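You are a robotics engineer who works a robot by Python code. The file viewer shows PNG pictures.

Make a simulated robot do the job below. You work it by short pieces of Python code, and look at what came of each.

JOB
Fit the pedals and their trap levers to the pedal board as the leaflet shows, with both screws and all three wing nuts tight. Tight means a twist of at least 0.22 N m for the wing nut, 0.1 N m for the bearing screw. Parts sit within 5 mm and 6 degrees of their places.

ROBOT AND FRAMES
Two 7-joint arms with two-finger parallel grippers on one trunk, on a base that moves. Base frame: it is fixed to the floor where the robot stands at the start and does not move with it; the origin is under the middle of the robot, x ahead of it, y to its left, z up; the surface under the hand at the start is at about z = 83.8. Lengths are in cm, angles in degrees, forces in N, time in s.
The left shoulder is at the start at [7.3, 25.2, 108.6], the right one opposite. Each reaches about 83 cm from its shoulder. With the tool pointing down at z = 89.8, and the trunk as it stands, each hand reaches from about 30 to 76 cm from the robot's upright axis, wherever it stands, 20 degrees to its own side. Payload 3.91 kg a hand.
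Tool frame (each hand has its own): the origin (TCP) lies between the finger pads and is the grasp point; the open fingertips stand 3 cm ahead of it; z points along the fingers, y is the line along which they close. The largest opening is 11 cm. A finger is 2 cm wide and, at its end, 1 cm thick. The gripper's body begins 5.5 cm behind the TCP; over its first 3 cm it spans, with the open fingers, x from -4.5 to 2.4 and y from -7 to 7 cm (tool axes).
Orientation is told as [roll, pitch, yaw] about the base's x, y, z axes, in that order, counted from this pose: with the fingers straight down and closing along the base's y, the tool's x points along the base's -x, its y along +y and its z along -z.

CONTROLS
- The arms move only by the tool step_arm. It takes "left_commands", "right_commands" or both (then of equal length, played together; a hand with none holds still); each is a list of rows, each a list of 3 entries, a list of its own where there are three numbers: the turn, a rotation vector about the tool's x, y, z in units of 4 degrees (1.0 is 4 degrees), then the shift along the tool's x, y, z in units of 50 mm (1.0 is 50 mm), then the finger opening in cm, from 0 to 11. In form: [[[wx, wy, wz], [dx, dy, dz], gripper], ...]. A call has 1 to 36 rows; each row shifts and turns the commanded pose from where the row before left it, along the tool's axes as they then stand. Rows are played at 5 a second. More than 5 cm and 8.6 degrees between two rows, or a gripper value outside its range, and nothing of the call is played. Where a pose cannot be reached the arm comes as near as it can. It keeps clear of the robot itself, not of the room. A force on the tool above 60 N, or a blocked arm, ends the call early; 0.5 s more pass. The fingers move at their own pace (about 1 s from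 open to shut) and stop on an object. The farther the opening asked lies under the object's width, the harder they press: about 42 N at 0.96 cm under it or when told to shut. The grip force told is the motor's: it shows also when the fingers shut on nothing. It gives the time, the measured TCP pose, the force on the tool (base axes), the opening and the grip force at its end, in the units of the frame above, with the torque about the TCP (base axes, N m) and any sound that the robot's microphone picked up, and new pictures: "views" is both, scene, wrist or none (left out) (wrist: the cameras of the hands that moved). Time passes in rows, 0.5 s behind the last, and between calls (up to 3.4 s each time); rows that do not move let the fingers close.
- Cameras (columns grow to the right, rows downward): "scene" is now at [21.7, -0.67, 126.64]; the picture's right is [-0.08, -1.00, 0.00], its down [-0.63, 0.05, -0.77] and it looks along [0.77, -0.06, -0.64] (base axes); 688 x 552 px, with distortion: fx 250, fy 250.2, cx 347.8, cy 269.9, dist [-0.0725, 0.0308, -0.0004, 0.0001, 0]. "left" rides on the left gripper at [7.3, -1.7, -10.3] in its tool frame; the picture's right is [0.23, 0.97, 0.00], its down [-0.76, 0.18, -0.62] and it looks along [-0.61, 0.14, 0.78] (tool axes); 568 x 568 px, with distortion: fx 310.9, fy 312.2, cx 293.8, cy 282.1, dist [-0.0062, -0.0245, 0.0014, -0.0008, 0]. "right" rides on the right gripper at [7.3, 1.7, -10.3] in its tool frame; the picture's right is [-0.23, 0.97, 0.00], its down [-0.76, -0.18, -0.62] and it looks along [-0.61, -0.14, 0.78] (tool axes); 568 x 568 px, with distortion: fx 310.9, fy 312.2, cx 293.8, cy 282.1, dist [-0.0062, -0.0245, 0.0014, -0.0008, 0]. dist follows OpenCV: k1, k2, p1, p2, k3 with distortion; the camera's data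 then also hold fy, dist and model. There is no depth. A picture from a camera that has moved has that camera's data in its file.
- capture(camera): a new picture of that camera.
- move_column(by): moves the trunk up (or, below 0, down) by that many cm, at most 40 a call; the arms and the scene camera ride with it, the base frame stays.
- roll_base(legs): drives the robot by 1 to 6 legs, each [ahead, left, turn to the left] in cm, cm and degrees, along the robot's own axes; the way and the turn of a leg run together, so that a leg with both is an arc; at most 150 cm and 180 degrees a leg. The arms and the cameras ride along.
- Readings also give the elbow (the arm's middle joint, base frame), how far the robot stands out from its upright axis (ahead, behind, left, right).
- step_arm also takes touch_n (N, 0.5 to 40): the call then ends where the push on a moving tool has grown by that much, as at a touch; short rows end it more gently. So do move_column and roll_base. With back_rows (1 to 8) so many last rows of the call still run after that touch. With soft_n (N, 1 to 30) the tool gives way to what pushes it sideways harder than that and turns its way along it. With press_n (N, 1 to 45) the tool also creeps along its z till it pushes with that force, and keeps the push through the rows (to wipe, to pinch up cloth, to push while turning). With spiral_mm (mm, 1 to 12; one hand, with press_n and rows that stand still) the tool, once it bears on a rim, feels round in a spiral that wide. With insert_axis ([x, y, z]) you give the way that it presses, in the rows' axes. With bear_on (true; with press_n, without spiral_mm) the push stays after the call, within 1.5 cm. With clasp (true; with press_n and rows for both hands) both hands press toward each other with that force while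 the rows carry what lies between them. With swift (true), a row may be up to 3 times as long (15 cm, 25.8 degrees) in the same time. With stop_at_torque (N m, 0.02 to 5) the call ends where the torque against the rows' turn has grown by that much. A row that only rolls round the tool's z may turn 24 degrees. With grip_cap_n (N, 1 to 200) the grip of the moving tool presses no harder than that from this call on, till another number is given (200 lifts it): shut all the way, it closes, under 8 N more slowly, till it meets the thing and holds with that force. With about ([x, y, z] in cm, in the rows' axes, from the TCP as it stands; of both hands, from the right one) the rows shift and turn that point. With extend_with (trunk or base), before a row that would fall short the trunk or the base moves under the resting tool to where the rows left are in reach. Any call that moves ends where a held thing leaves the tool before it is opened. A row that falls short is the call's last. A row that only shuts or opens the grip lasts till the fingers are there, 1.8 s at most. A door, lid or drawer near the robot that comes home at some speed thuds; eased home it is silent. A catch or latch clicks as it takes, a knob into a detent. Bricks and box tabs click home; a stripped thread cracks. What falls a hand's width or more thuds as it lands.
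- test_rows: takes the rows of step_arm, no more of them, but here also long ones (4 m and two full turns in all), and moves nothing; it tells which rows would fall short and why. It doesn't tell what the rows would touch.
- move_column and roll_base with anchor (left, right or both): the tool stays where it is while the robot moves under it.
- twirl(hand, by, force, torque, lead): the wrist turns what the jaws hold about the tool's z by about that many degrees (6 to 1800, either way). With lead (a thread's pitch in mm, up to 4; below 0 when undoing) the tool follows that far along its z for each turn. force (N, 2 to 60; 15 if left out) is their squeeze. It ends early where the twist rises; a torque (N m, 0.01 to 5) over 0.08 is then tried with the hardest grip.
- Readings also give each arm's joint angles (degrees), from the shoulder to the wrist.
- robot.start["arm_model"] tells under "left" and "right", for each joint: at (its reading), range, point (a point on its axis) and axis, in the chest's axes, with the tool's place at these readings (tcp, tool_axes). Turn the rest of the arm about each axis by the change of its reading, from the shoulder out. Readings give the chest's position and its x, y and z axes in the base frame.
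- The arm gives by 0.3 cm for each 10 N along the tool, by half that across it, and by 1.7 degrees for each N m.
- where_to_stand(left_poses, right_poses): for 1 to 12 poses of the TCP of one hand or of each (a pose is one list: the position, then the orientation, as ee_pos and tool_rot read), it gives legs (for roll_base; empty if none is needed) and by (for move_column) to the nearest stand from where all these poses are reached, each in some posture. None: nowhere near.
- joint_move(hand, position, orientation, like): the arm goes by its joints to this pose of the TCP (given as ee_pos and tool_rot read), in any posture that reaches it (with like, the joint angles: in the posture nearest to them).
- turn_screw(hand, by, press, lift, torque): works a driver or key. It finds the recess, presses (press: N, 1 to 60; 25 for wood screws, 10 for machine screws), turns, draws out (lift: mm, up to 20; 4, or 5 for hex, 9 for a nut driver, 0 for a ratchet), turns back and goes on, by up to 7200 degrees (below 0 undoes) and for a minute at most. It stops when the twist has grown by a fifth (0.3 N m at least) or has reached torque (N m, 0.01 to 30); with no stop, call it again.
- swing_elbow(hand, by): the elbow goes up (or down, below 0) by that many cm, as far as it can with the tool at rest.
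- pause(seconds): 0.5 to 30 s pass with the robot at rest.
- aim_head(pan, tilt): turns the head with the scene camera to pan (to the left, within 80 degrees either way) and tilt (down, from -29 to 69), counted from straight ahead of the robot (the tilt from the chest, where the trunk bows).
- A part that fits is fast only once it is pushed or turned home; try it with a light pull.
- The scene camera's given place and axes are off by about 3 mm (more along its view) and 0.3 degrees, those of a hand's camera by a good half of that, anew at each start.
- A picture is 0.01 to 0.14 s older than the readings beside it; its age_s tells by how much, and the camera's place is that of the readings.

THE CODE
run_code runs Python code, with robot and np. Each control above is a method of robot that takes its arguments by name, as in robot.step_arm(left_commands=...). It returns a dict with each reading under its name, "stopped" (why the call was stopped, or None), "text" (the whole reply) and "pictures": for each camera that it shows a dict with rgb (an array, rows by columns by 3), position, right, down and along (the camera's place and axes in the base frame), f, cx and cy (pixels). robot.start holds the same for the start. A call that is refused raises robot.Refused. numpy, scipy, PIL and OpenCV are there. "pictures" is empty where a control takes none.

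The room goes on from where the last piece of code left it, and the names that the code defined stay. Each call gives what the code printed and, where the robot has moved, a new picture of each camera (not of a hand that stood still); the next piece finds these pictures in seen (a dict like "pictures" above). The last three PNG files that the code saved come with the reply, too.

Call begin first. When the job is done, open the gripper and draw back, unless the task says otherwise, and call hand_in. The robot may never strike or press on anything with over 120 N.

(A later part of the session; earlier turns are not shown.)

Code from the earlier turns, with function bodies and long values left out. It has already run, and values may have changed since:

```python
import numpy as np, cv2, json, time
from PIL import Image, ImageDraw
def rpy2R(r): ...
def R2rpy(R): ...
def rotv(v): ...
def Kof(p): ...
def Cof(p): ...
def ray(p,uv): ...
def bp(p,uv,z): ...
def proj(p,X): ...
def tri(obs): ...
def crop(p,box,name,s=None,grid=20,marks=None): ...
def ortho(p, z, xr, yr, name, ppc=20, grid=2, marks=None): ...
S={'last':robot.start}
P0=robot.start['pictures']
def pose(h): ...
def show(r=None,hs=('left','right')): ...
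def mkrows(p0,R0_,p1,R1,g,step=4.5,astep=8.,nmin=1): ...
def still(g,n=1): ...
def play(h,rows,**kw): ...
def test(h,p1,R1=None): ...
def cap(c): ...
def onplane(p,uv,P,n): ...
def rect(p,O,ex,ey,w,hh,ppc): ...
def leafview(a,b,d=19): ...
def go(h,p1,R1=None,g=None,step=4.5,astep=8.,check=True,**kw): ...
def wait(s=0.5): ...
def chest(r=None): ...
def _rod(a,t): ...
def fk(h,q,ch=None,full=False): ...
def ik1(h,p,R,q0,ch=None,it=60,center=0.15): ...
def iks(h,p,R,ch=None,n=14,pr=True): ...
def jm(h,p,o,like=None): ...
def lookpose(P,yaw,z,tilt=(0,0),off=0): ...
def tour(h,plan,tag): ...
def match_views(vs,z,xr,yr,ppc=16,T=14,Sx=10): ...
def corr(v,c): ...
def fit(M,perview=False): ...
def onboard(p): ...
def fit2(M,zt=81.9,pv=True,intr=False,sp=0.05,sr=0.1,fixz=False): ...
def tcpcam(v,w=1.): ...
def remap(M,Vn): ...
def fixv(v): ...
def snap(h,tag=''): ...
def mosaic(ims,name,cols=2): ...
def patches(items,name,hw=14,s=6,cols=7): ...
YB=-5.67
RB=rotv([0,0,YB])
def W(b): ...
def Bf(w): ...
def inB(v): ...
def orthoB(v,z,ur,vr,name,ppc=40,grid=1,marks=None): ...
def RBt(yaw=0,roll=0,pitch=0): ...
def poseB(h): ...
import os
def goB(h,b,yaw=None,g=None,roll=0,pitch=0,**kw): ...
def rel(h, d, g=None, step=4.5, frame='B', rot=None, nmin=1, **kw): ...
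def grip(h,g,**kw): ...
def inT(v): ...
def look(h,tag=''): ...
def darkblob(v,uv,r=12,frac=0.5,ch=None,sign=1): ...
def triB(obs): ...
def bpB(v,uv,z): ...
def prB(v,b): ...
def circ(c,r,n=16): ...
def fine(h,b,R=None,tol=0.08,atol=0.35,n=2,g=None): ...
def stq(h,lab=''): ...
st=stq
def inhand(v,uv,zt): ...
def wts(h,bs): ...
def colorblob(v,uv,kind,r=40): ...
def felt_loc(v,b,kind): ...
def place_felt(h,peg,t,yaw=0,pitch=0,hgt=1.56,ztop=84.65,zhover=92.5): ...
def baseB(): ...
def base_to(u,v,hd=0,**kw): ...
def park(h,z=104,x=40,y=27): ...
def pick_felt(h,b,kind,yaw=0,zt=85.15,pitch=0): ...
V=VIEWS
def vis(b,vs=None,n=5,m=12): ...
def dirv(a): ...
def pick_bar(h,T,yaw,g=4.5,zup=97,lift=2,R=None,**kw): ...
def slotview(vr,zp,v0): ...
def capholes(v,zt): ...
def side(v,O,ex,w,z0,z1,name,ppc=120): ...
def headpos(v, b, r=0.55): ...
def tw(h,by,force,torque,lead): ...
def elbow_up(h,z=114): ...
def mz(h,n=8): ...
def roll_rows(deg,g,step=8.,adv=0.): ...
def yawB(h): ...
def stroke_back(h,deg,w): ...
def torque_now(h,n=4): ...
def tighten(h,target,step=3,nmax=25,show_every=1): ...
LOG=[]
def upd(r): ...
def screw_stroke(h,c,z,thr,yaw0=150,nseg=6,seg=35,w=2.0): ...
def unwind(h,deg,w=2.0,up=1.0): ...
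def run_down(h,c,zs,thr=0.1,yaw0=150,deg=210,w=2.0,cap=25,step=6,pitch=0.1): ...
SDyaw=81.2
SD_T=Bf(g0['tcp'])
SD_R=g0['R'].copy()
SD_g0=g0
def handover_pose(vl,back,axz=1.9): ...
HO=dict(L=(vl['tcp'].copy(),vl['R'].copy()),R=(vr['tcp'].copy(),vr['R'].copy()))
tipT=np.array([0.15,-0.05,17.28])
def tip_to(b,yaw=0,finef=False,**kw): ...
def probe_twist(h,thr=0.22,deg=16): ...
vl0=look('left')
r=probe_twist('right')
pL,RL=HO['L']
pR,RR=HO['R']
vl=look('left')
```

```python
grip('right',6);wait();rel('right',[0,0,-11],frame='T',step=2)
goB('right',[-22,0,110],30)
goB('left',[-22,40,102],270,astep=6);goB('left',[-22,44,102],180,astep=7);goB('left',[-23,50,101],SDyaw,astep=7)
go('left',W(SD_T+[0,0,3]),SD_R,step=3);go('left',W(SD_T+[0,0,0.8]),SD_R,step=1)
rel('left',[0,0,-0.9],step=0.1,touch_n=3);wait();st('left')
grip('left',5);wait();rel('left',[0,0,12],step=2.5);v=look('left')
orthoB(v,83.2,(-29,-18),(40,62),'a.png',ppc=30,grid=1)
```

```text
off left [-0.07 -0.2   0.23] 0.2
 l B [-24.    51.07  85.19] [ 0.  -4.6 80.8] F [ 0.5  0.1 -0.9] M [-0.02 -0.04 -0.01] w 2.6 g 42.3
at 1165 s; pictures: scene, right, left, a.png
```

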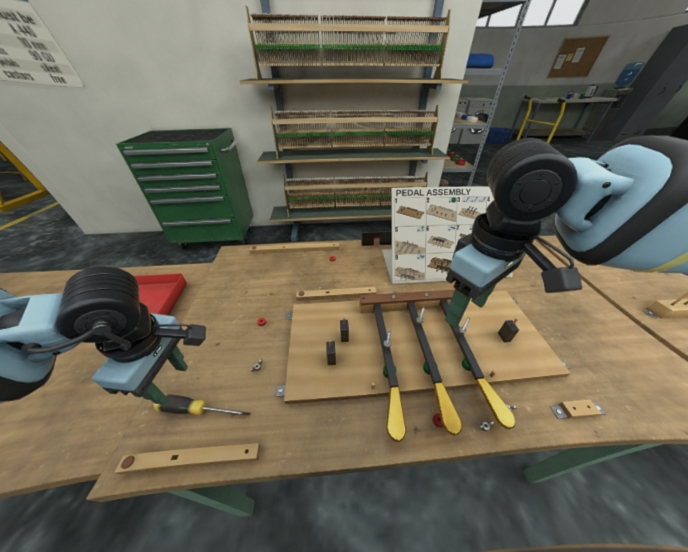

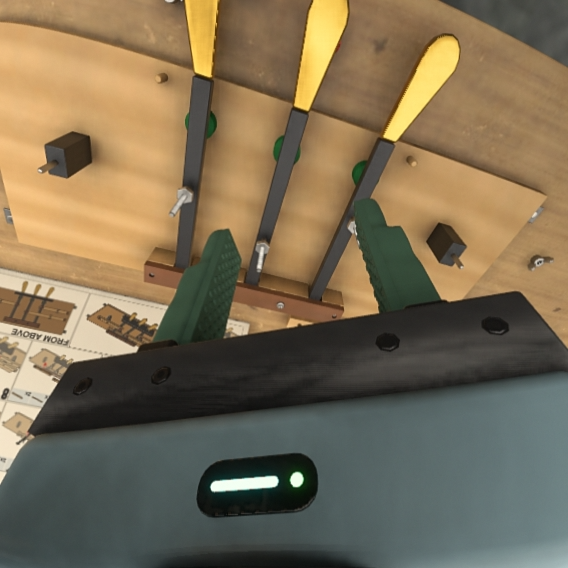

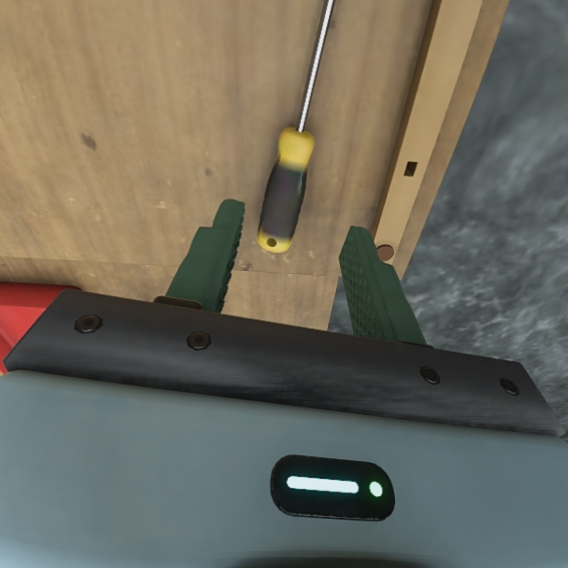

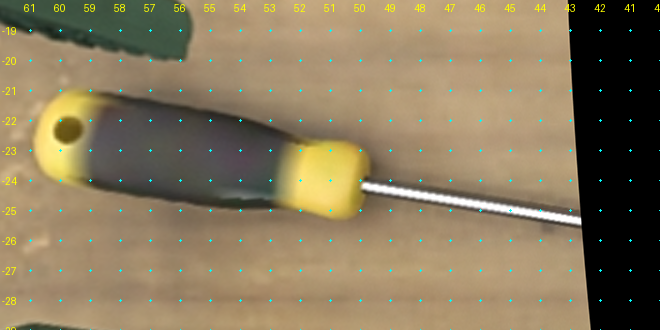

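```python
def Rlean(yaw,pitch,lean): return RB@rotv([0,-lean,0])@rpy2R([0,pitch,yaw])
def wtsR(h,ps):
    r=robot.where_to_stand(**{h+'_poses':[list(map(float,np.r_[W(b),R2rpy(R)])) for b,R in ps]})
    x,y,hd=S['last']['robot x, y, heading']
    if r.get('legs') is None: return r['text']
    for l in r['legs']:
        d=rotv([0,0,hd])@[l[0],l[1],0];x+=d[0];y+=d[1];hd+=l[2]
    return r['by'],Bf([x,y,0])[:2],round(hd-YB,1)
print(S['last']['trunk travel left (down, up)'],baseB())
for lean in(0,5,10,15,20):
    print(lean,'guide',wtsR('left',[([34.4,0,88],Rlean(90,30,lean))]),'lever',wtsR('left',[([33.2,35,85.2],Rlean(90,0,lean))]),'guide R',wtsR('right',[([34.4,3,88],Rlean(90,30,lean))]))
```

```text
[-45.4, 6.1] [-64.13  22.15   0.27]
0 guide (-40.0, array([55.94,  7.72]), 0.3) lever (0.0, array([-41.6 ,  14.76]), -29.7) guide R (-40.0, array([55.83, 30.22]), 0.3)
5 guide (-40.0, array([55.94,  7.72]), 0.3) lever (0.0, array([-41.6 ,  14.76]), -29.7) guide R (0.0, array([-41.67,  29.76]), 30.3)
10 guide (0.0, array([-49.03,  -0.28]), -59.7) lever (0.0, array([-41.6 ,  14.76]), -29.7) guide R (0.0, array([-41.67,  29.76]), 30.3)
15 guide (0.0, array([-49.03,  -0.28]), -59.7) lever (0.0, array([-41.6 ,  14.76]), -29.7) guide R (0.0, array([-41.67,  29.76]), 30.3)
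20 guide (0.0, array([-49.03,  -0.28]), -59.7) lever (0.0, array([-41.6 ,  14.76]), -29.7) guide R (0.0, array([-41.67,  29.76]), 30.3)
at 1165 s; pictures: scene
```

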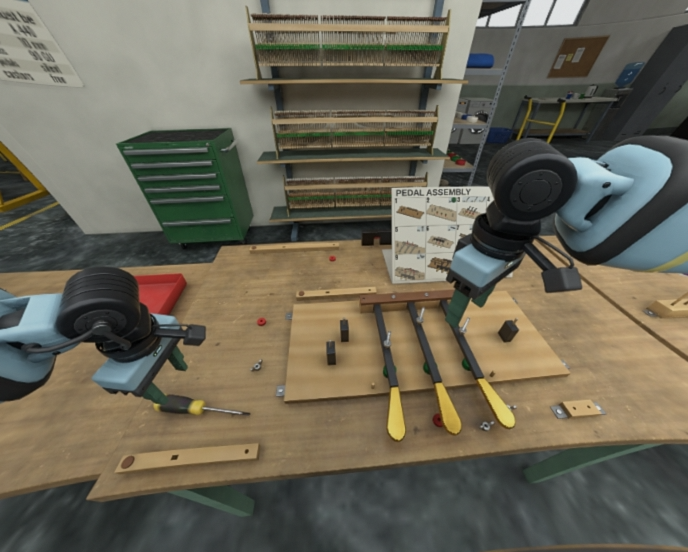

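```python
sc=seen['scene'];print(sc['position'])
print('leg foot',bpB(sc,(247,516),0),bpB(sc,(253,505),0),bpB(sc,(238,513),0))
print('start view',bpB(P0['scene'],(272,516),0),bpB(P0['scene'],(279,507),0))
print('leaflet top-left',triB([(P0['scene'],(467.5,156)),(sc,(392,187))]))
crop(sc,(150,470,300,530),'a.png',s=6)
```

```text
[ 17.29 -11.16 138.46]
leg foot [-34.22  60.99   0.  ] [-31.16  59.27   0.  ] [-33.04  64.85   0.  ]
start view [-34.16  60.32   0.  ] [-31.71  58.3    0.  ]
leaflet top-left (array([ 26.27,   1.34, 108.74]), [[0.0, 0.0], [0.0, -0.0]])
at 1165 s; pictures: a.png
```

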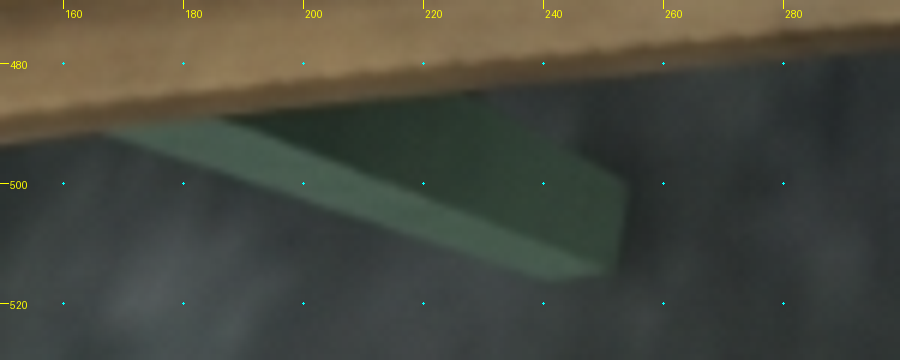

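```python
park('left',z=104,x=36,y=30);park('right',z=106,x=40,y=22)
base_to(-58,33,30)
base_to(-48,33,30)
for b in ([-42,75,97],[-40,72,95],[-41,70,94]):
    for yaw,pit in((270,-50),(-90,-50)):
        print(b,test('left',W(b),RBt(yaw,0,pit))[:100])
    print(test('left',W(b),RBt(30,-55,0))[:100])
show()
```

```text
base [-57.97  32.9   29.67] None []
base [-47.88  32.73  29.67] None []
[-42, 75, 97] left hand would fall short: row 3, 4, 5, 6 (row 3: joint 7 at its end (1 is at the shoulder); short 
[-42, 75, 97] left hand would fall short: row 3, 4, 5, 6 (row 3: joint 7 at its end (1 is at the shoulder); short 
every row is in reach
[-40, 72, 95] left hand would fall short: row 3, 4, 5, 6 (row 3: joint 7 at its end (1 is at the shoulder); short 
[-40, 72, 95] left hand would fall short: row 3, 4, 5, 6 (row 3: joint 7 at its end (1 is at the shoulder); short 
every row is in reach
[-41, 70, 94] left hand would fall short: row 3, 4, 5, 6 (row 3: joint 7 at its end (1 is at the shoulder); short 
[-41, 70, 94] left hand would fall short: row 3, 4, 5, 6 (row 3: joint 7 at its end (1 is at the shoulder); short 
every row is in reach
t 1173.5 stopped: None
  left [38.31, 42.89, 104.02] [0.0, -0.2, 24.4] F [-0.5, -0.1, -1.0] M [0.04, 0.03, 0.02] w 5.0 g 0.0 q [101.2, 70.2, -73.7, 131.2, -87.0, 97.9, -119.0] el [11.91, 58.53, 118.49]
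  right [63.31, -2.85, 105.93] [0.1, 0.4, 24.1] F [0.2, 0.2, -0.3] M [0.02, 0.0, 0.02] w 5.95 g 0.0 q [114.0, 51.8, -85.2, 122.5, 96.9, -95.4, 71.2] el [62.94, -33.73, 121.95]
at 1174 s; pictures: scene, right, left
```

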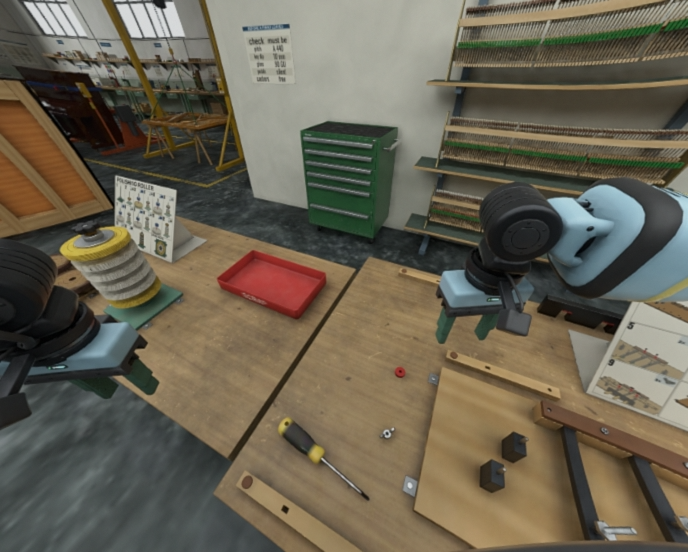

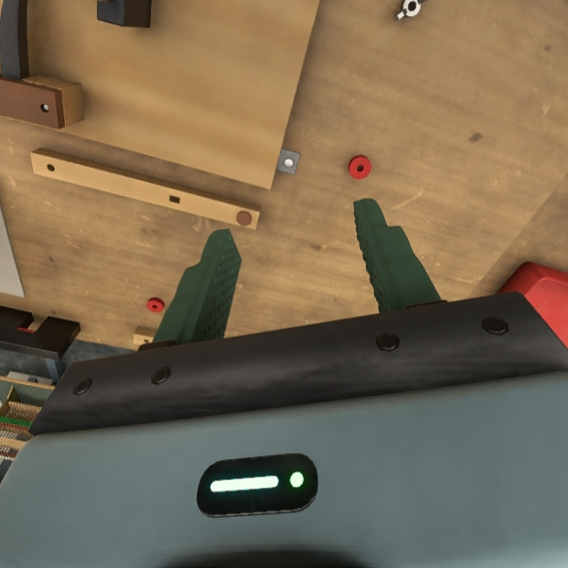

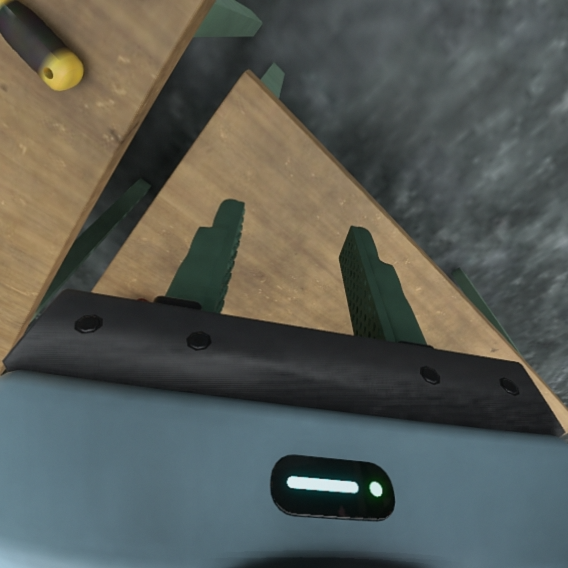

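```python
goB('left',[-33,64,97],-10,roll=-55,g=0);vl=look('left');print(Bf(vl['position']),Bf(S['last']['left_elbow']))
def gapview(vl,v0,name):
    im=rect(vl,W([-60,v0,105]),RB@[1,0,0],np.array([0,0,-1.]),40,45,20);I=Image.fromarray(im);d=ImageDraw.Draw(I)
    for u in range(-60,-20,5): d.line([(u+60)*20,0,(u+60)*20,15],fill=(255,255,0));d.text(((u+60)*20+2,2),str(u),fill=(255,255,0))
    for z in range(60,105,5): d.line([0,(105-z)*20,15,(105-z)*20],fill=(255,255,0));d.text((18,(105-z)*20-5),str(z),fill=(255,255,0))
    I.save(name)
gapview(vl,22,'a.png')
```

```text
[-39.14  72.52 104.32] [-59.92  88.09 108.64]
at 1177 s; pictures: scene, left, a.png
```

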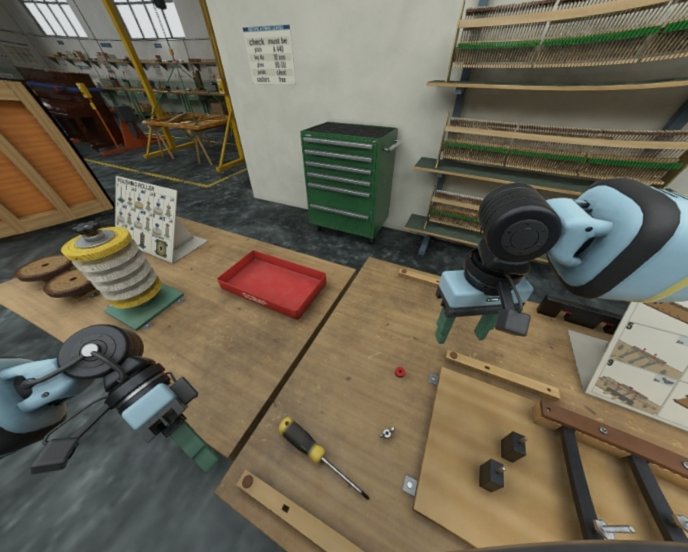

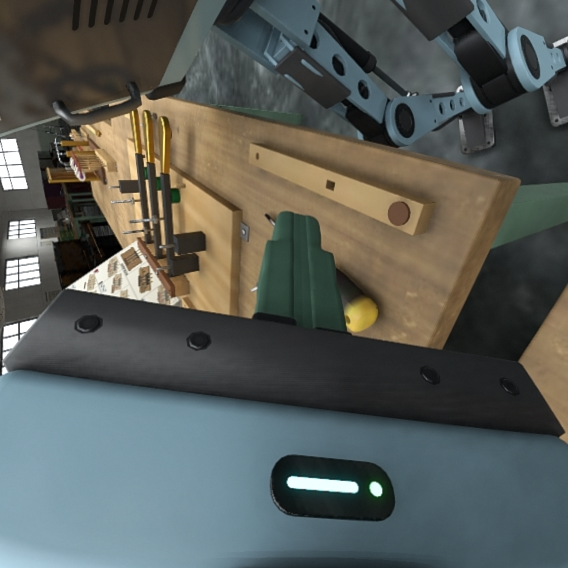

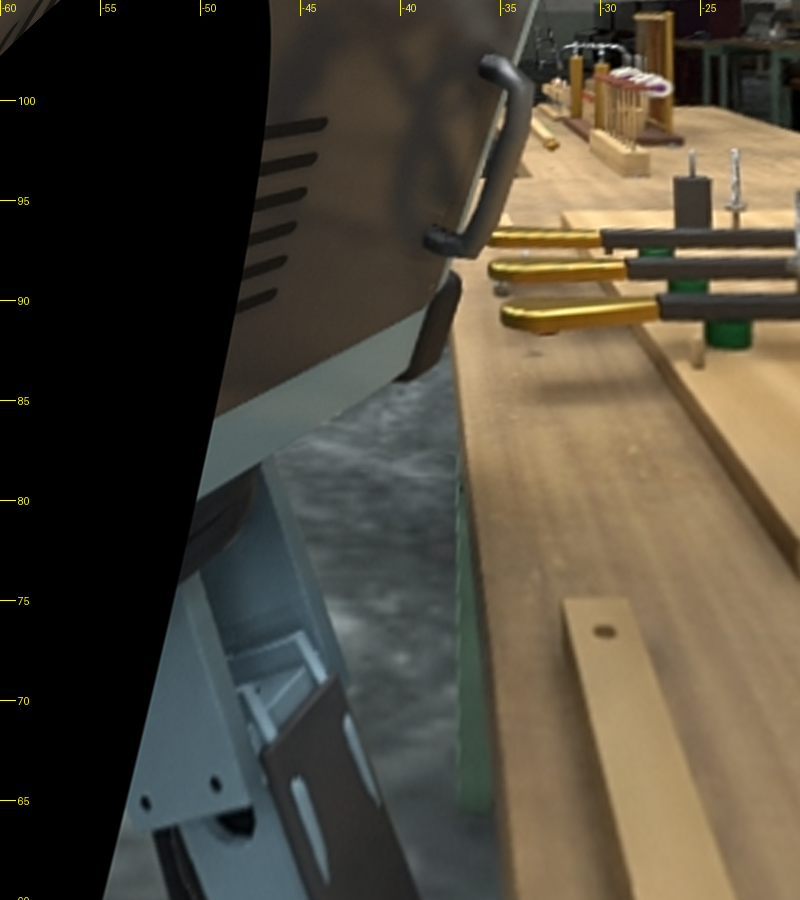

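```python
base_to(-43.8,33,baseB()[2]);vl=look('left');gapview(vl,22,'a.png');Image.open('a.png').resize((480,540)).save('a.png')
goB('right',[12,22,103],90)
for lean in(0,5,10):
    print(lean,test('right',W([34.4,4,88]),Rlean(90,30,lean))[:150],'|',test('right',W([33,12,97]),Rlean(90,30,lean))[:150])
```

```text
NOTE 1179.5 ['stops so far: 1']
base [-45.51  32.59  30.17] stopped in leg 1: the robot was blocked (the scanner: something stands in the base's way); the commanded pose is now the measured one ['stops so far: 1', "stopped in leg 1: the robot was blocked (the scanner: something stands in the base's way); the commanded pose is now the measured one"]
  NOTE 1180.1 ['stops so far: 1']
  NOTE 1182.1 ['stops so far: 1']
0 right hand would fall short: row 3 (row 3: the arm is stretched; short by 1.3 cm and 1.0 degrees; the last pose is in reach with the trunk moved by -5 | every row is in reach
5 every row is in reach | every row is in reach
10 every row is in reach | every row is in reach
at 1182 s; pictures: scene, right, left, a.png
```

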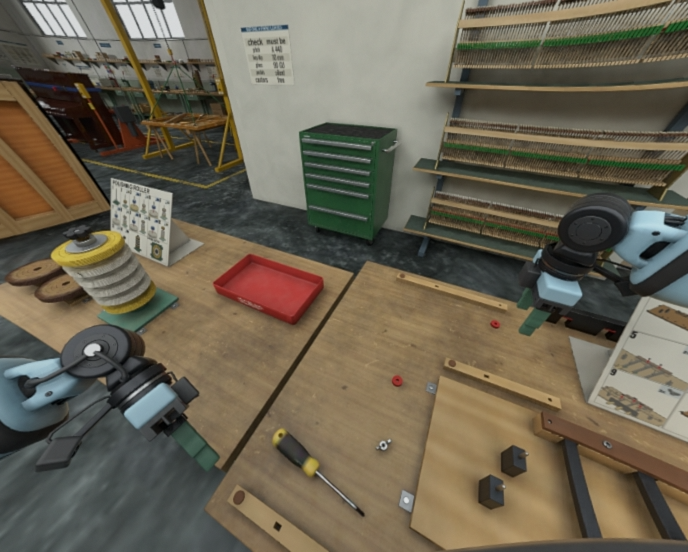

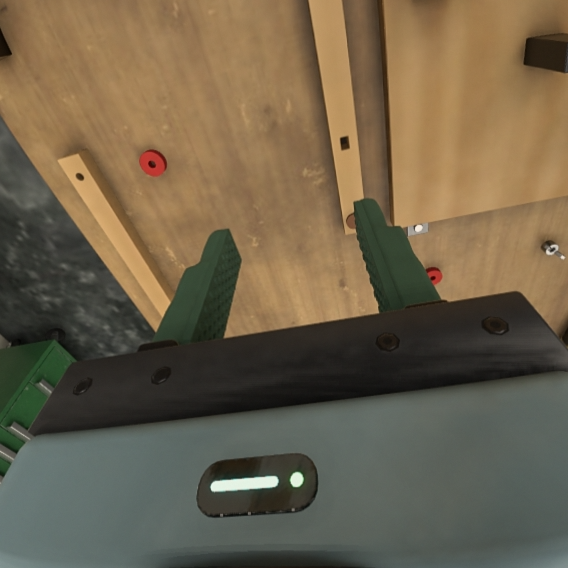

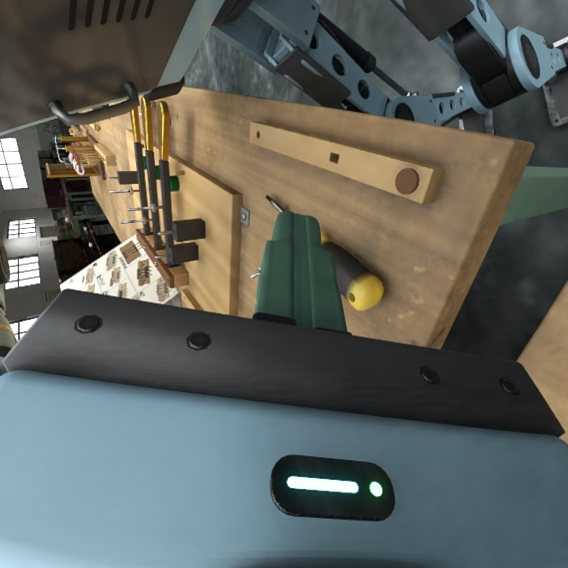

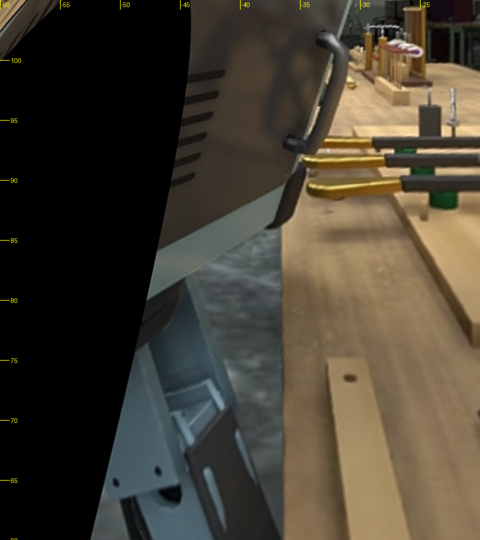

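```python
def upd(r):
    S['last']=r
    ex=[l for l in r['text'].split('\n') if not l.startswith(('time_s','left_','right_','trunk','robot x','stands','chest','head','right joints allow','left joints allow','stopped in','fingers rolled','strokes','the right tool went','the left tool went','stops so far'))]
    if ex: LOG.append((r['time_s'],ex)); print('  NOTE',r['time_s'],ex)
    return r
def st(h,lab=''):
    r=S['last'];p,o=poseB(h)
    print(lab,h[0],'B',p,np.round(o,1),'F',np.round(RB.T@r[h+'_force'],1),'M',RB.T@r[h+'_moment'],'w',r[h+'_grip_width'],'g',r[h+'_grasp_force'],[l for l in r['text'].split('\n') if l.startswith(('fingers rolled','strokes','the right tool went','the left tool went'))] or '')
def armpts(h):
    p,R,pts,ax=fk(h,S['last'][h+'_joint angles'],full=True);return Bf(pts[1]),Bf(pts[3]),Bf(pts[5])
go('right',W([30,20,100]),Rlean(90,30,8),g=5);print(armpts('right'))
va=look('right')
go('right',W([32.5,9,97]),Rlean(90,30,8),step=2.5);vb=look('right');print(armpts('right'),S['last']['right_joint angles'])
mosaic([va['rgb'][:350],vb['rgb'][:350]],'a.png')
```

```text
off right [-0.05  0.02  0.32] 0.1
(array([-29.33,  13.14, 120.21]), array([  3.92,   9.9 , 119.58]), array([ 27.63,  29.43, 116.53]))
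(array([-29.29,  13.22, 120.02]), array([  2.99,   4.72, 118.4 ]), array([ 30.13,  18.54, 113.33])) [106.7, 49.6, -99.1, 52.7, 66.2, -90.9, -52.8]
at 1186 s; pictures: scene, right, a.png
```

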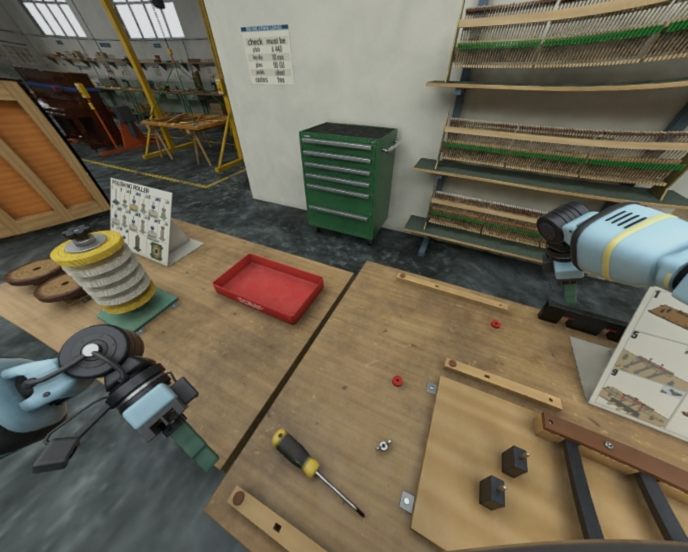

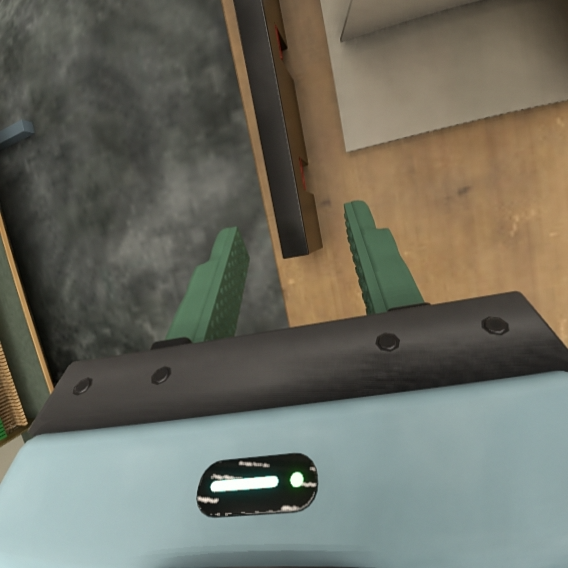

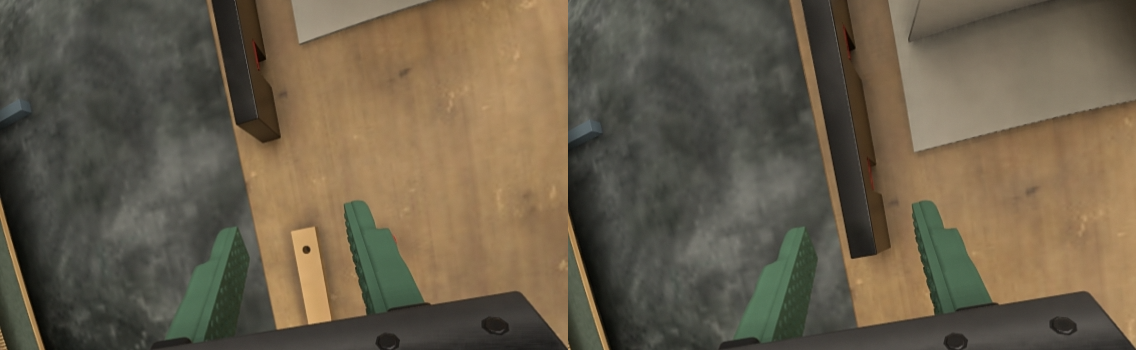

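```python
print('top far',triB([(va,(236,124)),(vb,(283.5,258))]))
print('top near',triB([(va,(255,119)),(vb,(308,254.5))]))
print('bottom near',triB([(va,(281,137)),(vb,(322,248))]))
print('foot corner',triB([(va,(299,43.5)),(vb,(346.5,151))]))
zt=triB([(va,(255,119)),(vb,(308,254.5))])[0][2]
orthoB(vb,zt,(31,39),(-10,11),'a.png',ppc=50,grid=1)
I=side(V[47],[33.6,11],[0,-1,0],26,81,91,'b.png',ppc=44)
```

```text
top far (array([35.61,  9.03, 87.98]), [[0.3, -0.1], [-0.4, 0.1]])
top near (array([33.87,  9.13, 88.02]), [[1.5, -0.7], [-1.7, 0.6]])
bottom near (array([33.7 ,  9.12, 82.12]), [[-0.3, 0.1], [0.3, -0.1]])
foot corner (array([30.31,  1.64, 81.95]), [[0.7, -0.5], [-0.8, 0.4]])
at 1186 s; pictures: a.png, b.png
```

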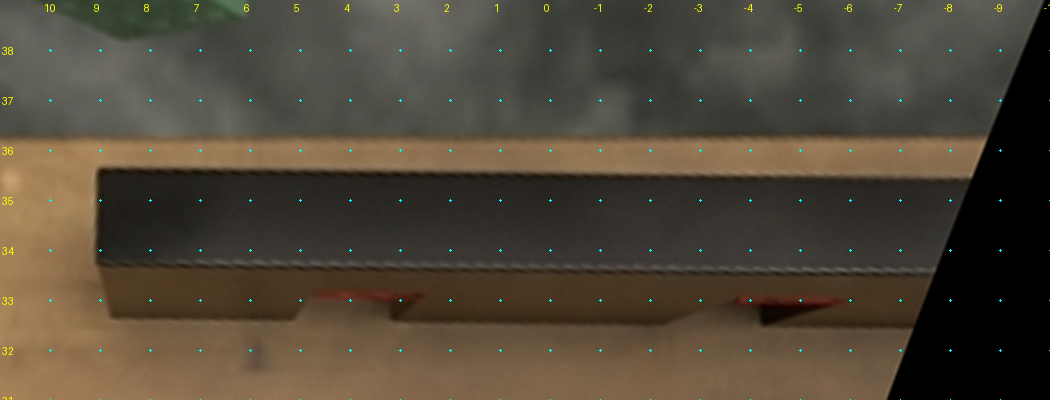

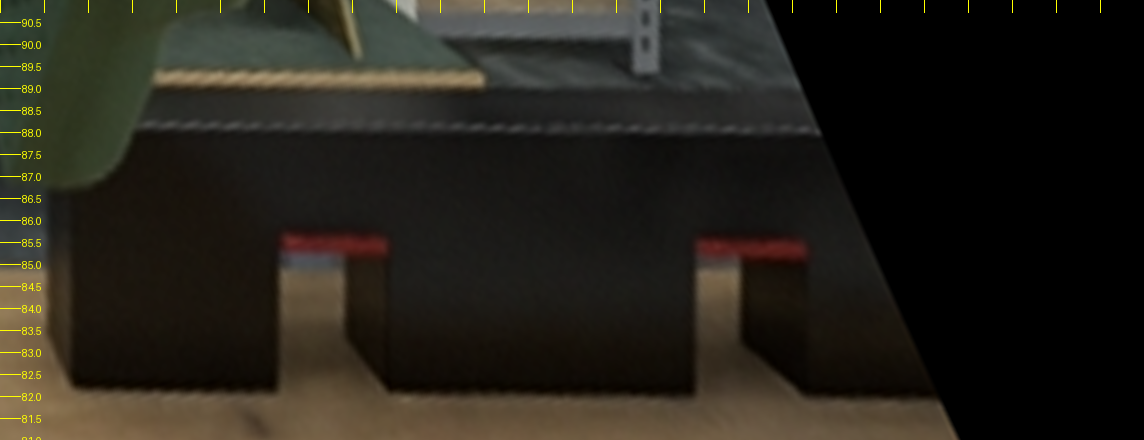

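```python
Rg=RB@rotv([0,0,-0.5])@RB.T@Rlean(90,35,8);Tg=np.array([34.5,1.0,87.3]);zg=RB.T@Rg[:,2]
print(test('right',W(Tg),Rg))
go('right',W(Tg-zg*7),Rg,step=2,g=4.8);print(armpts('right'));v=look('right')
go('right',W(Tg-zg*4),Rg,step=1.5);print(armpts('right'));v=look('right');st('right')
orthoB(v,87.95,(31,39),(-8,8),'a.png',ppc=50,grid=1,marks=[Tg])
```

```text
every row is in reach
(array([-29.28,  13.22, 120.03]), array([  3.25,   6.84, 115.81]), array([ 31.82,  15.88, 108.43]))
(array([-29.29,  13.22, 120.02]), array([  3.06,   6.94, 114.45]), array([ 31.81,  14.3 , 105.95]))
 r B [34.08  3.4  90.58] [-10.1  34.8  83.8] F [-0.3 -0.3 -0.7] M [ 0.03 -0.01 -0.01] w 4.77 g 0.0
at 1189 s; pictures: scene, right, a.png
```

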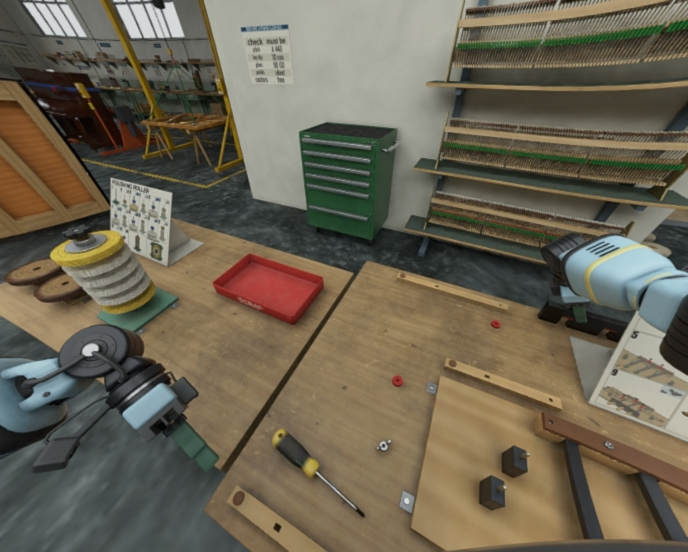

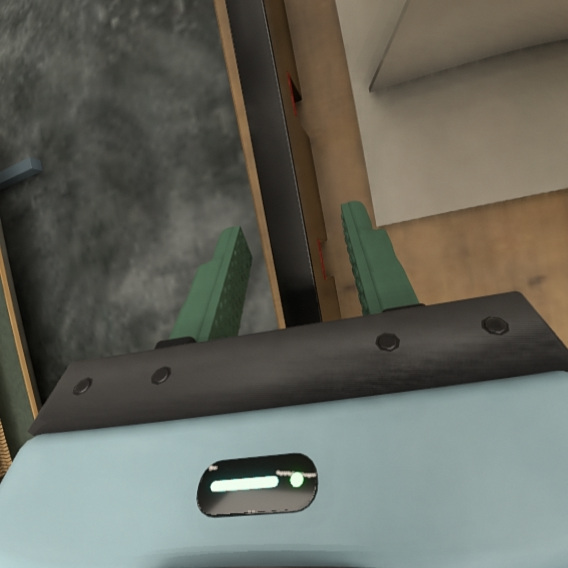

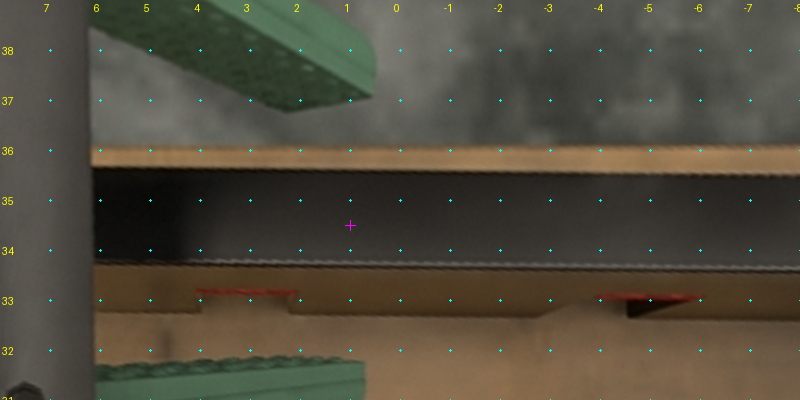

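```python
Tg=np.array([34.1,1.0,87.3])
go('right',W(Tg),Rg,step=0.4,touch_n=5);v=look('right');st('right');print(armpts('right'))
if not S['last']['stopped']:
    grip('right',0,grip_cap_n=200);g0=look('right');st('right','grip')
    rel('right',[0,0,1.5],step=0.3);g1=look('right');st('right','lift')
    mosaic([o['rgb'][:350,150:450] for o in(v,g0,g1)],'a.png',3)
```

```text
r B [33.99  0.83 87.24] [-9.7 34.5 84. ] F [-0.6 -0.6 -0.2] M [0.03 0.   0.  ] w 4.77 g 0.0 
(array([-29.29,  13.22, 120.03]), array([  2.76,   7.83, 112.27]), array([ 31.83,  11.73, 102.63]))
grip r B [33.85  0.84 87.17] [-9.6 34.5 83.8] F [-0.6  0.3  0. ] M [-0.    0.01  0.01] w 1.95 g 41.9 
lift r B [34.06  0.83 88.73] [-9.5 34.4 84.1] F [-0.1  0.2 -1.5] M [ 0.16  0.03 -0.02] w 1.95 g 41.9
at 1195 s; pictures: scene, right, a.png
```

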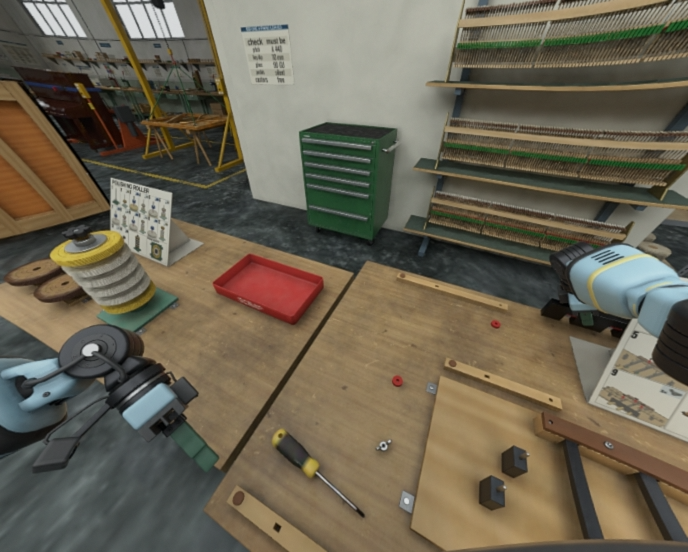

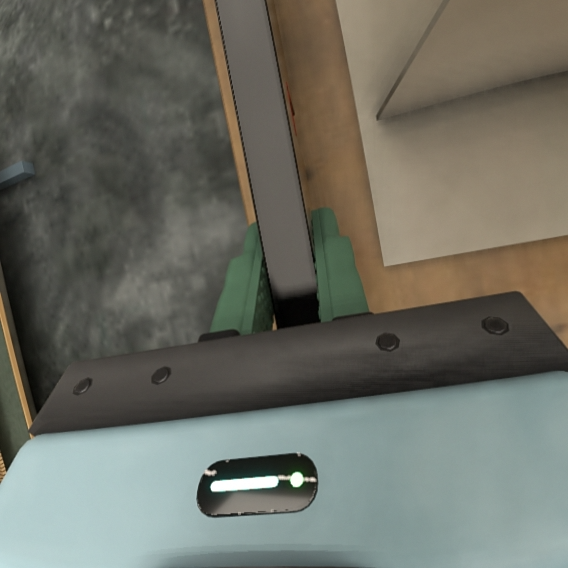

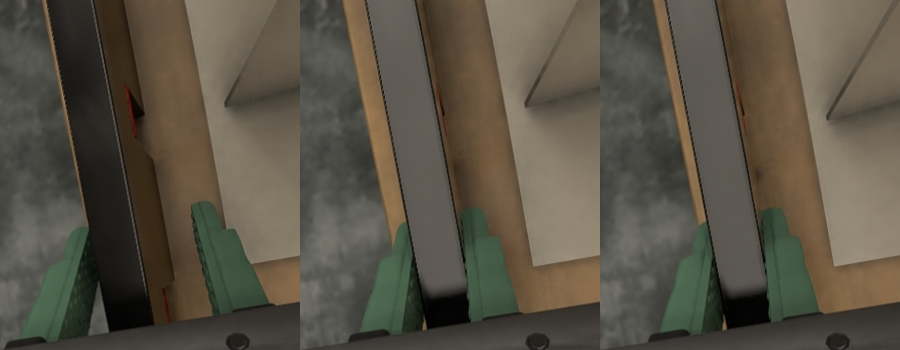

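```python
rel('right',[0,0,3],step=0.8)
p,R=pose('right');Rg1=R.copy()
go('right',W([34.0,12,92]),Rg1,step=1.5);st('right')
Rz=lambda a: rotv([0,0,a])
go('right',W([34.0,15,92.5]),Rz(40)@Rg1,step=1.5,astep=4);st('right')
go('right',W([32.0,20,93]),Rz(70)@Rg1,step=1.5,astep=4);g2=look('right');st('right');print(armpts('right'),S['last']['right_joint angles'])
```

```text
r B [33.95 12.02 91.96] [-9.5 34.5 84.1] F [ 0.4 -0.3 -1.2] M [ 0.12 -0.01  0.01] w 1.95 g 42.1 
 r B [34.04 15.07 92.57] [ -9.5  34.6 123.7] F [ 0.   0.6 -2.9] M [0.14 0.1  0.03] w 1.95 g 41.7 
 r B [31.81 20.03 92.93] [ -9.6  34.1 154. ] F [ 0.1  0.1 -2.8] M [ 0.06  0.15 -0.03] w 1.95 g 41.8 
(array([-29.09,  13.1 , 119.94]), array([  1.5 ,  -0.21, 117.93]), array([ 21.14,  21.63, 108.43])) [106.1, 58.2, -105.0, 82.1, 53.9, -59.7, -87.6]
at 1203 s; pictures: scene, right
```

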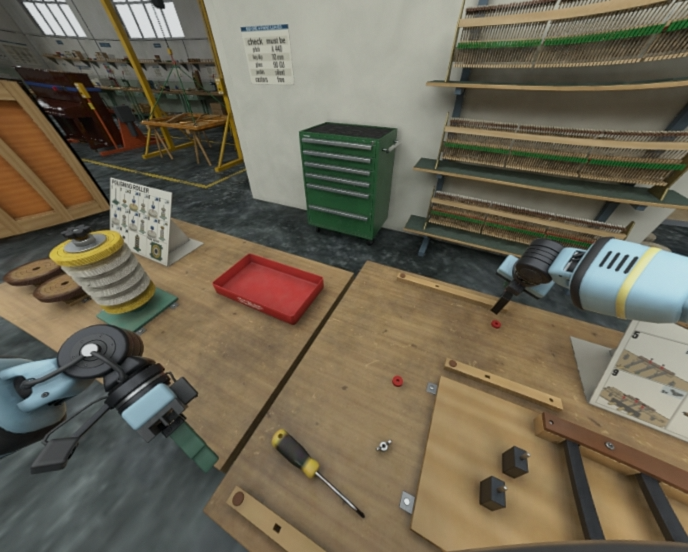

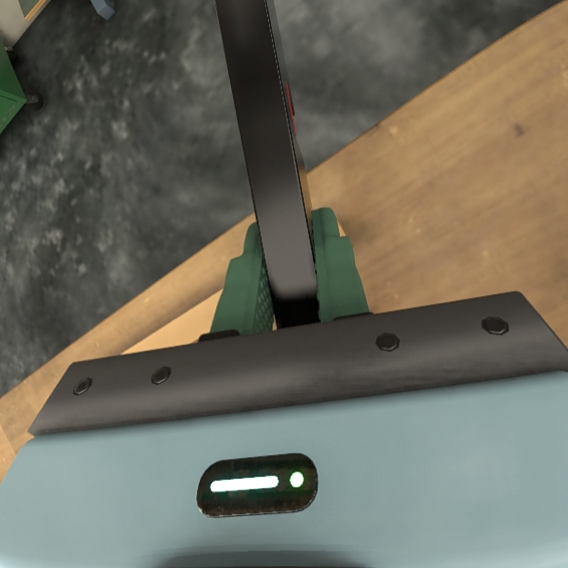

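```python
la=g0['R'].T@RB@np.array([0.009,1,0]);la[1]=0;la/=np.linalg.norm(la);print(la,np.degrees(np.arctan2(-la[2],-la[0])))
pitG=np.degrees(np.arctan2(-la[2],-la[0]))
go('right',W([18,34,93]),Rz(60)@Rg1,step=2)
go('right',W([17,37,92]),RBt(90,0,pitG),step=2,astep=4);print(armpts('right'))
go('right',W([17,37,88.3]),RBt(90,0,pitG),step=1);v=look('right');st('right')
rel('right',[0,0,-1.6],step=0.1,touch_n=3);g3=look('right');st('right')
mosaic([o['rgb'][:350,150:450] for o in(g0,g3)],'a.png',2)
```

```text
[-0.82  0.   -0.57] 34.90866479046126
(array([-29.3 ,  13.21, 119.9 ]), array([  2.71,  21.21, 114.65]), array([ 16.83,  47.77, 107.68]))
 r B [17.04 36.99 88.34] [ 0.1 35.3 90.3] F [ 0.4  0.4 -2.4] M [ 0.12 -0.01  0.  ] w 1.95 g 41.9 
STOP stopped in row 13 (right hand): the force on the tool changed by as much as was asked; the commanded pose now lies on the row's line, as far along as the tool got
 r B [17.05 37.04 87.21] [ 0.1 35.1 90.3] F [-0.4 -0.3 -0.7] M [ 0.3  -0.02  0.02] w 1.95 g 41.8
at 1215 s; pictures: scene, right, a.png
```

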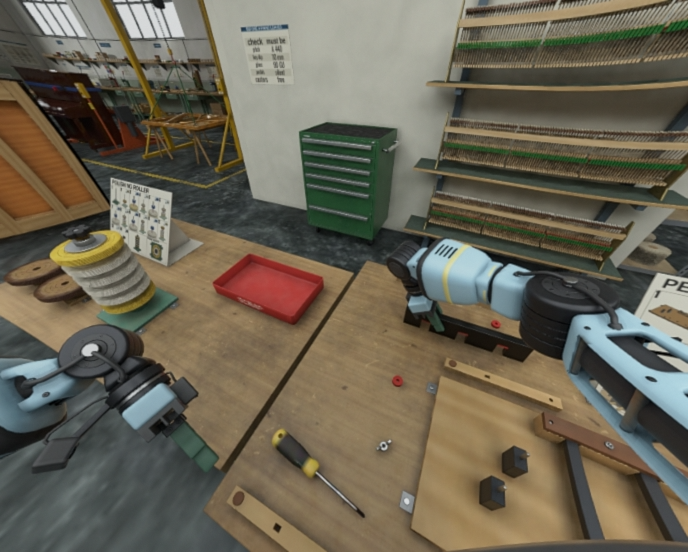

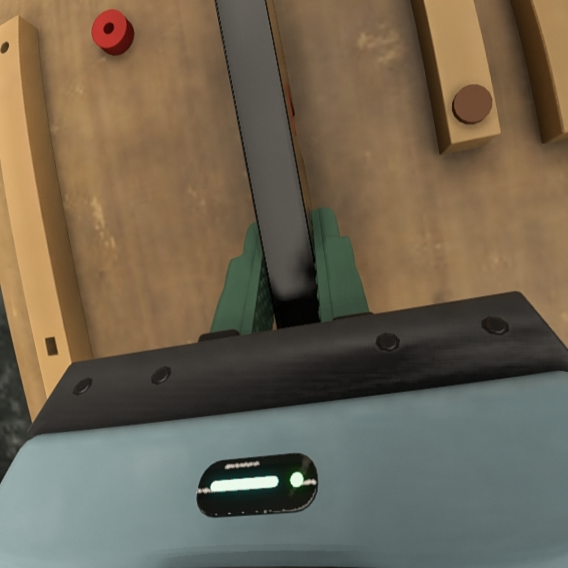

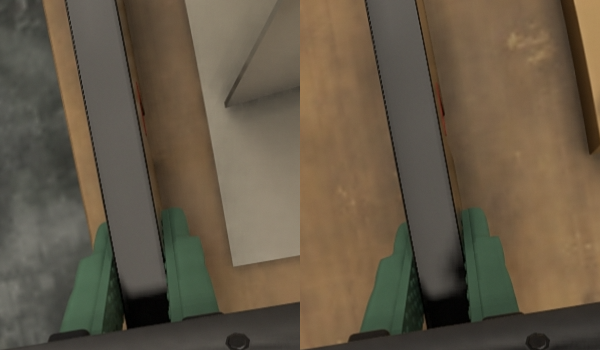

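```python
play('right',[[[0,0,0],[0,0,0],w] for w in(1.2,1.6,1.9,2.2,2.6,3.2,4.5,4.5)]);wait();st('right')
rel('right',[0,0,-8],frame='T',step=2)
goB('right',[17,38,99],90,g=11);va=look('right');goB('right',[17,20,99],90);vb=look('right')
orthoB(va,87.93,(13,21),(28,47),'a.png',ppc=55,grid=1);orthoB(vb,87.93,(13,21),(11,30),'b.png',ppc=55,grid=1)
mosaic([Image.open('a.png'),Image.open('b.png')],'a.png',1);os.remove('b.png')
```

```text
r B [17.08 36.97 87.23] [ 0.2 35.3 90.4] F [-0.2 -0.4  0.3] M [ 0.02  0.   -0.02] w 4.46 g 0.1
at 1223 s; pictures: scene, right, a.png
```

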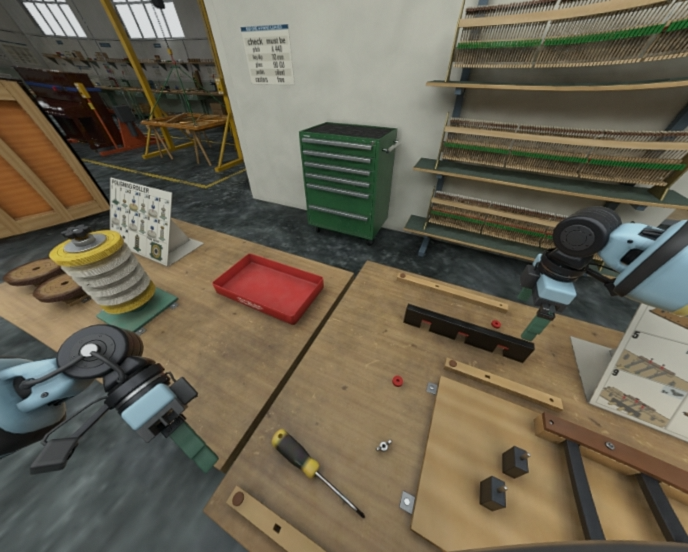

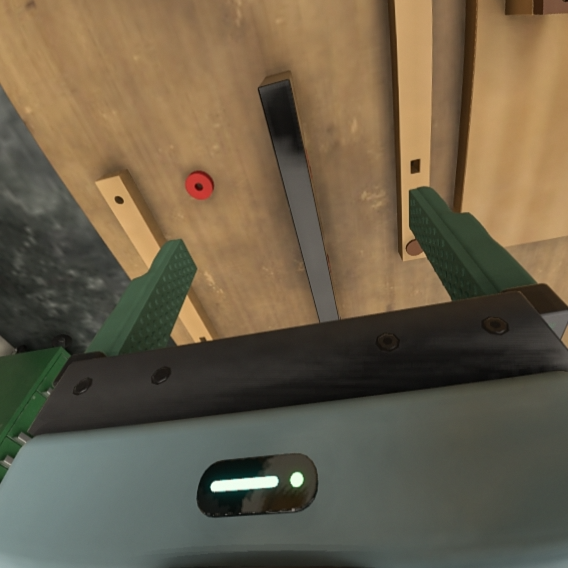

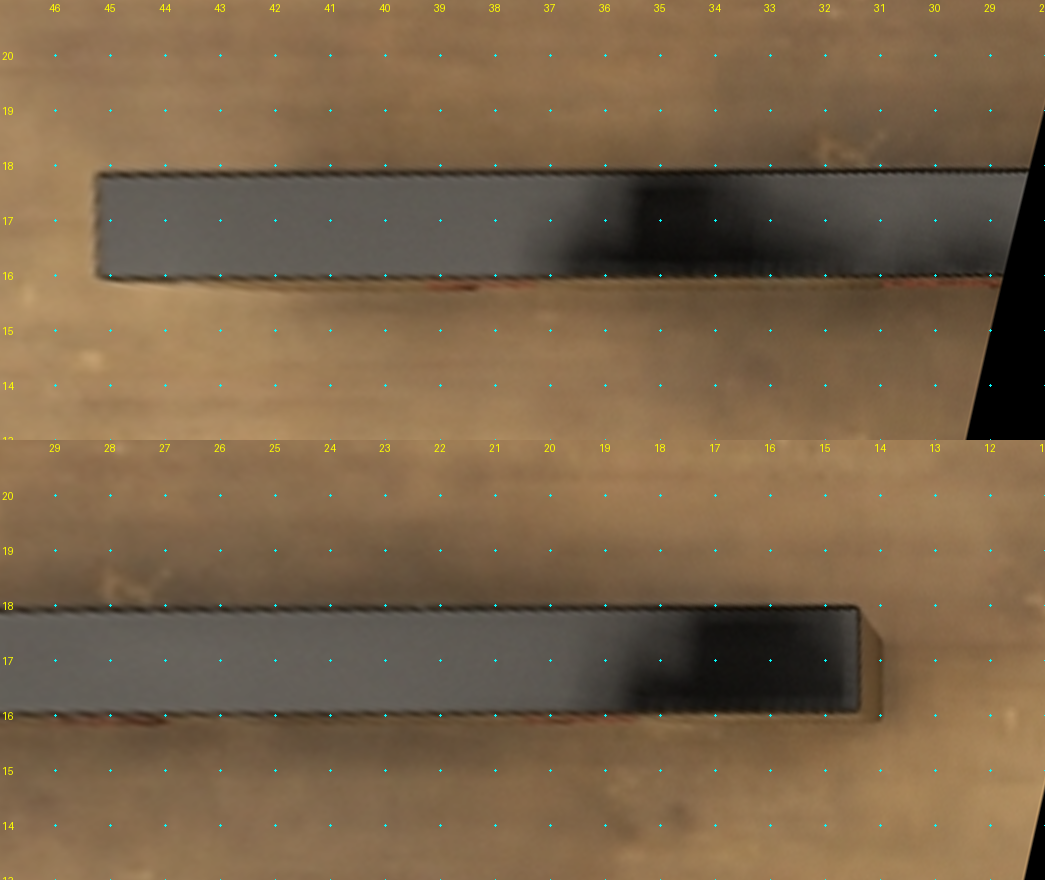

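```python
g0,v=pick_bar('right',[16.98,29.82,88.6],90.2,g=4.2,zup=96,lift=2)
guideT=g0['R'].T@(W([16.98,29.82,81.8])-g0['tcp']);guideT[1]=0;print(guideT)
mosaic([o['rgb'][:350,150:450] for o in(g0,v)],'a.png',2)
```

```text
[16.92 29.82 88.57] [16.98 29.82 88.6 ]
 r B [16.98 29.85 88.54] [-0.1  0.  90.1] F [-0.2  0.3 -0.2] M [-0.    0.02  0.01] w 4.21 g 0.0 
grip r B [16.99 29.86 88.55] [-0.2  0.  90.1] F [-0.5 -0.3 -0.2] M [ 0.   -0.01 -0.02] w 1.98 g 41.8 
lift r B [16.83 29.83 90.44] [ 0.   0.  90.1] F [-1.3 -0.  -1.7] M [ 0.01 -0.04 -0.03] w 1.98 g 42.1 
[-0.01  0.    6.78]
at 1231 s; pictures: scene, right, a.png
```

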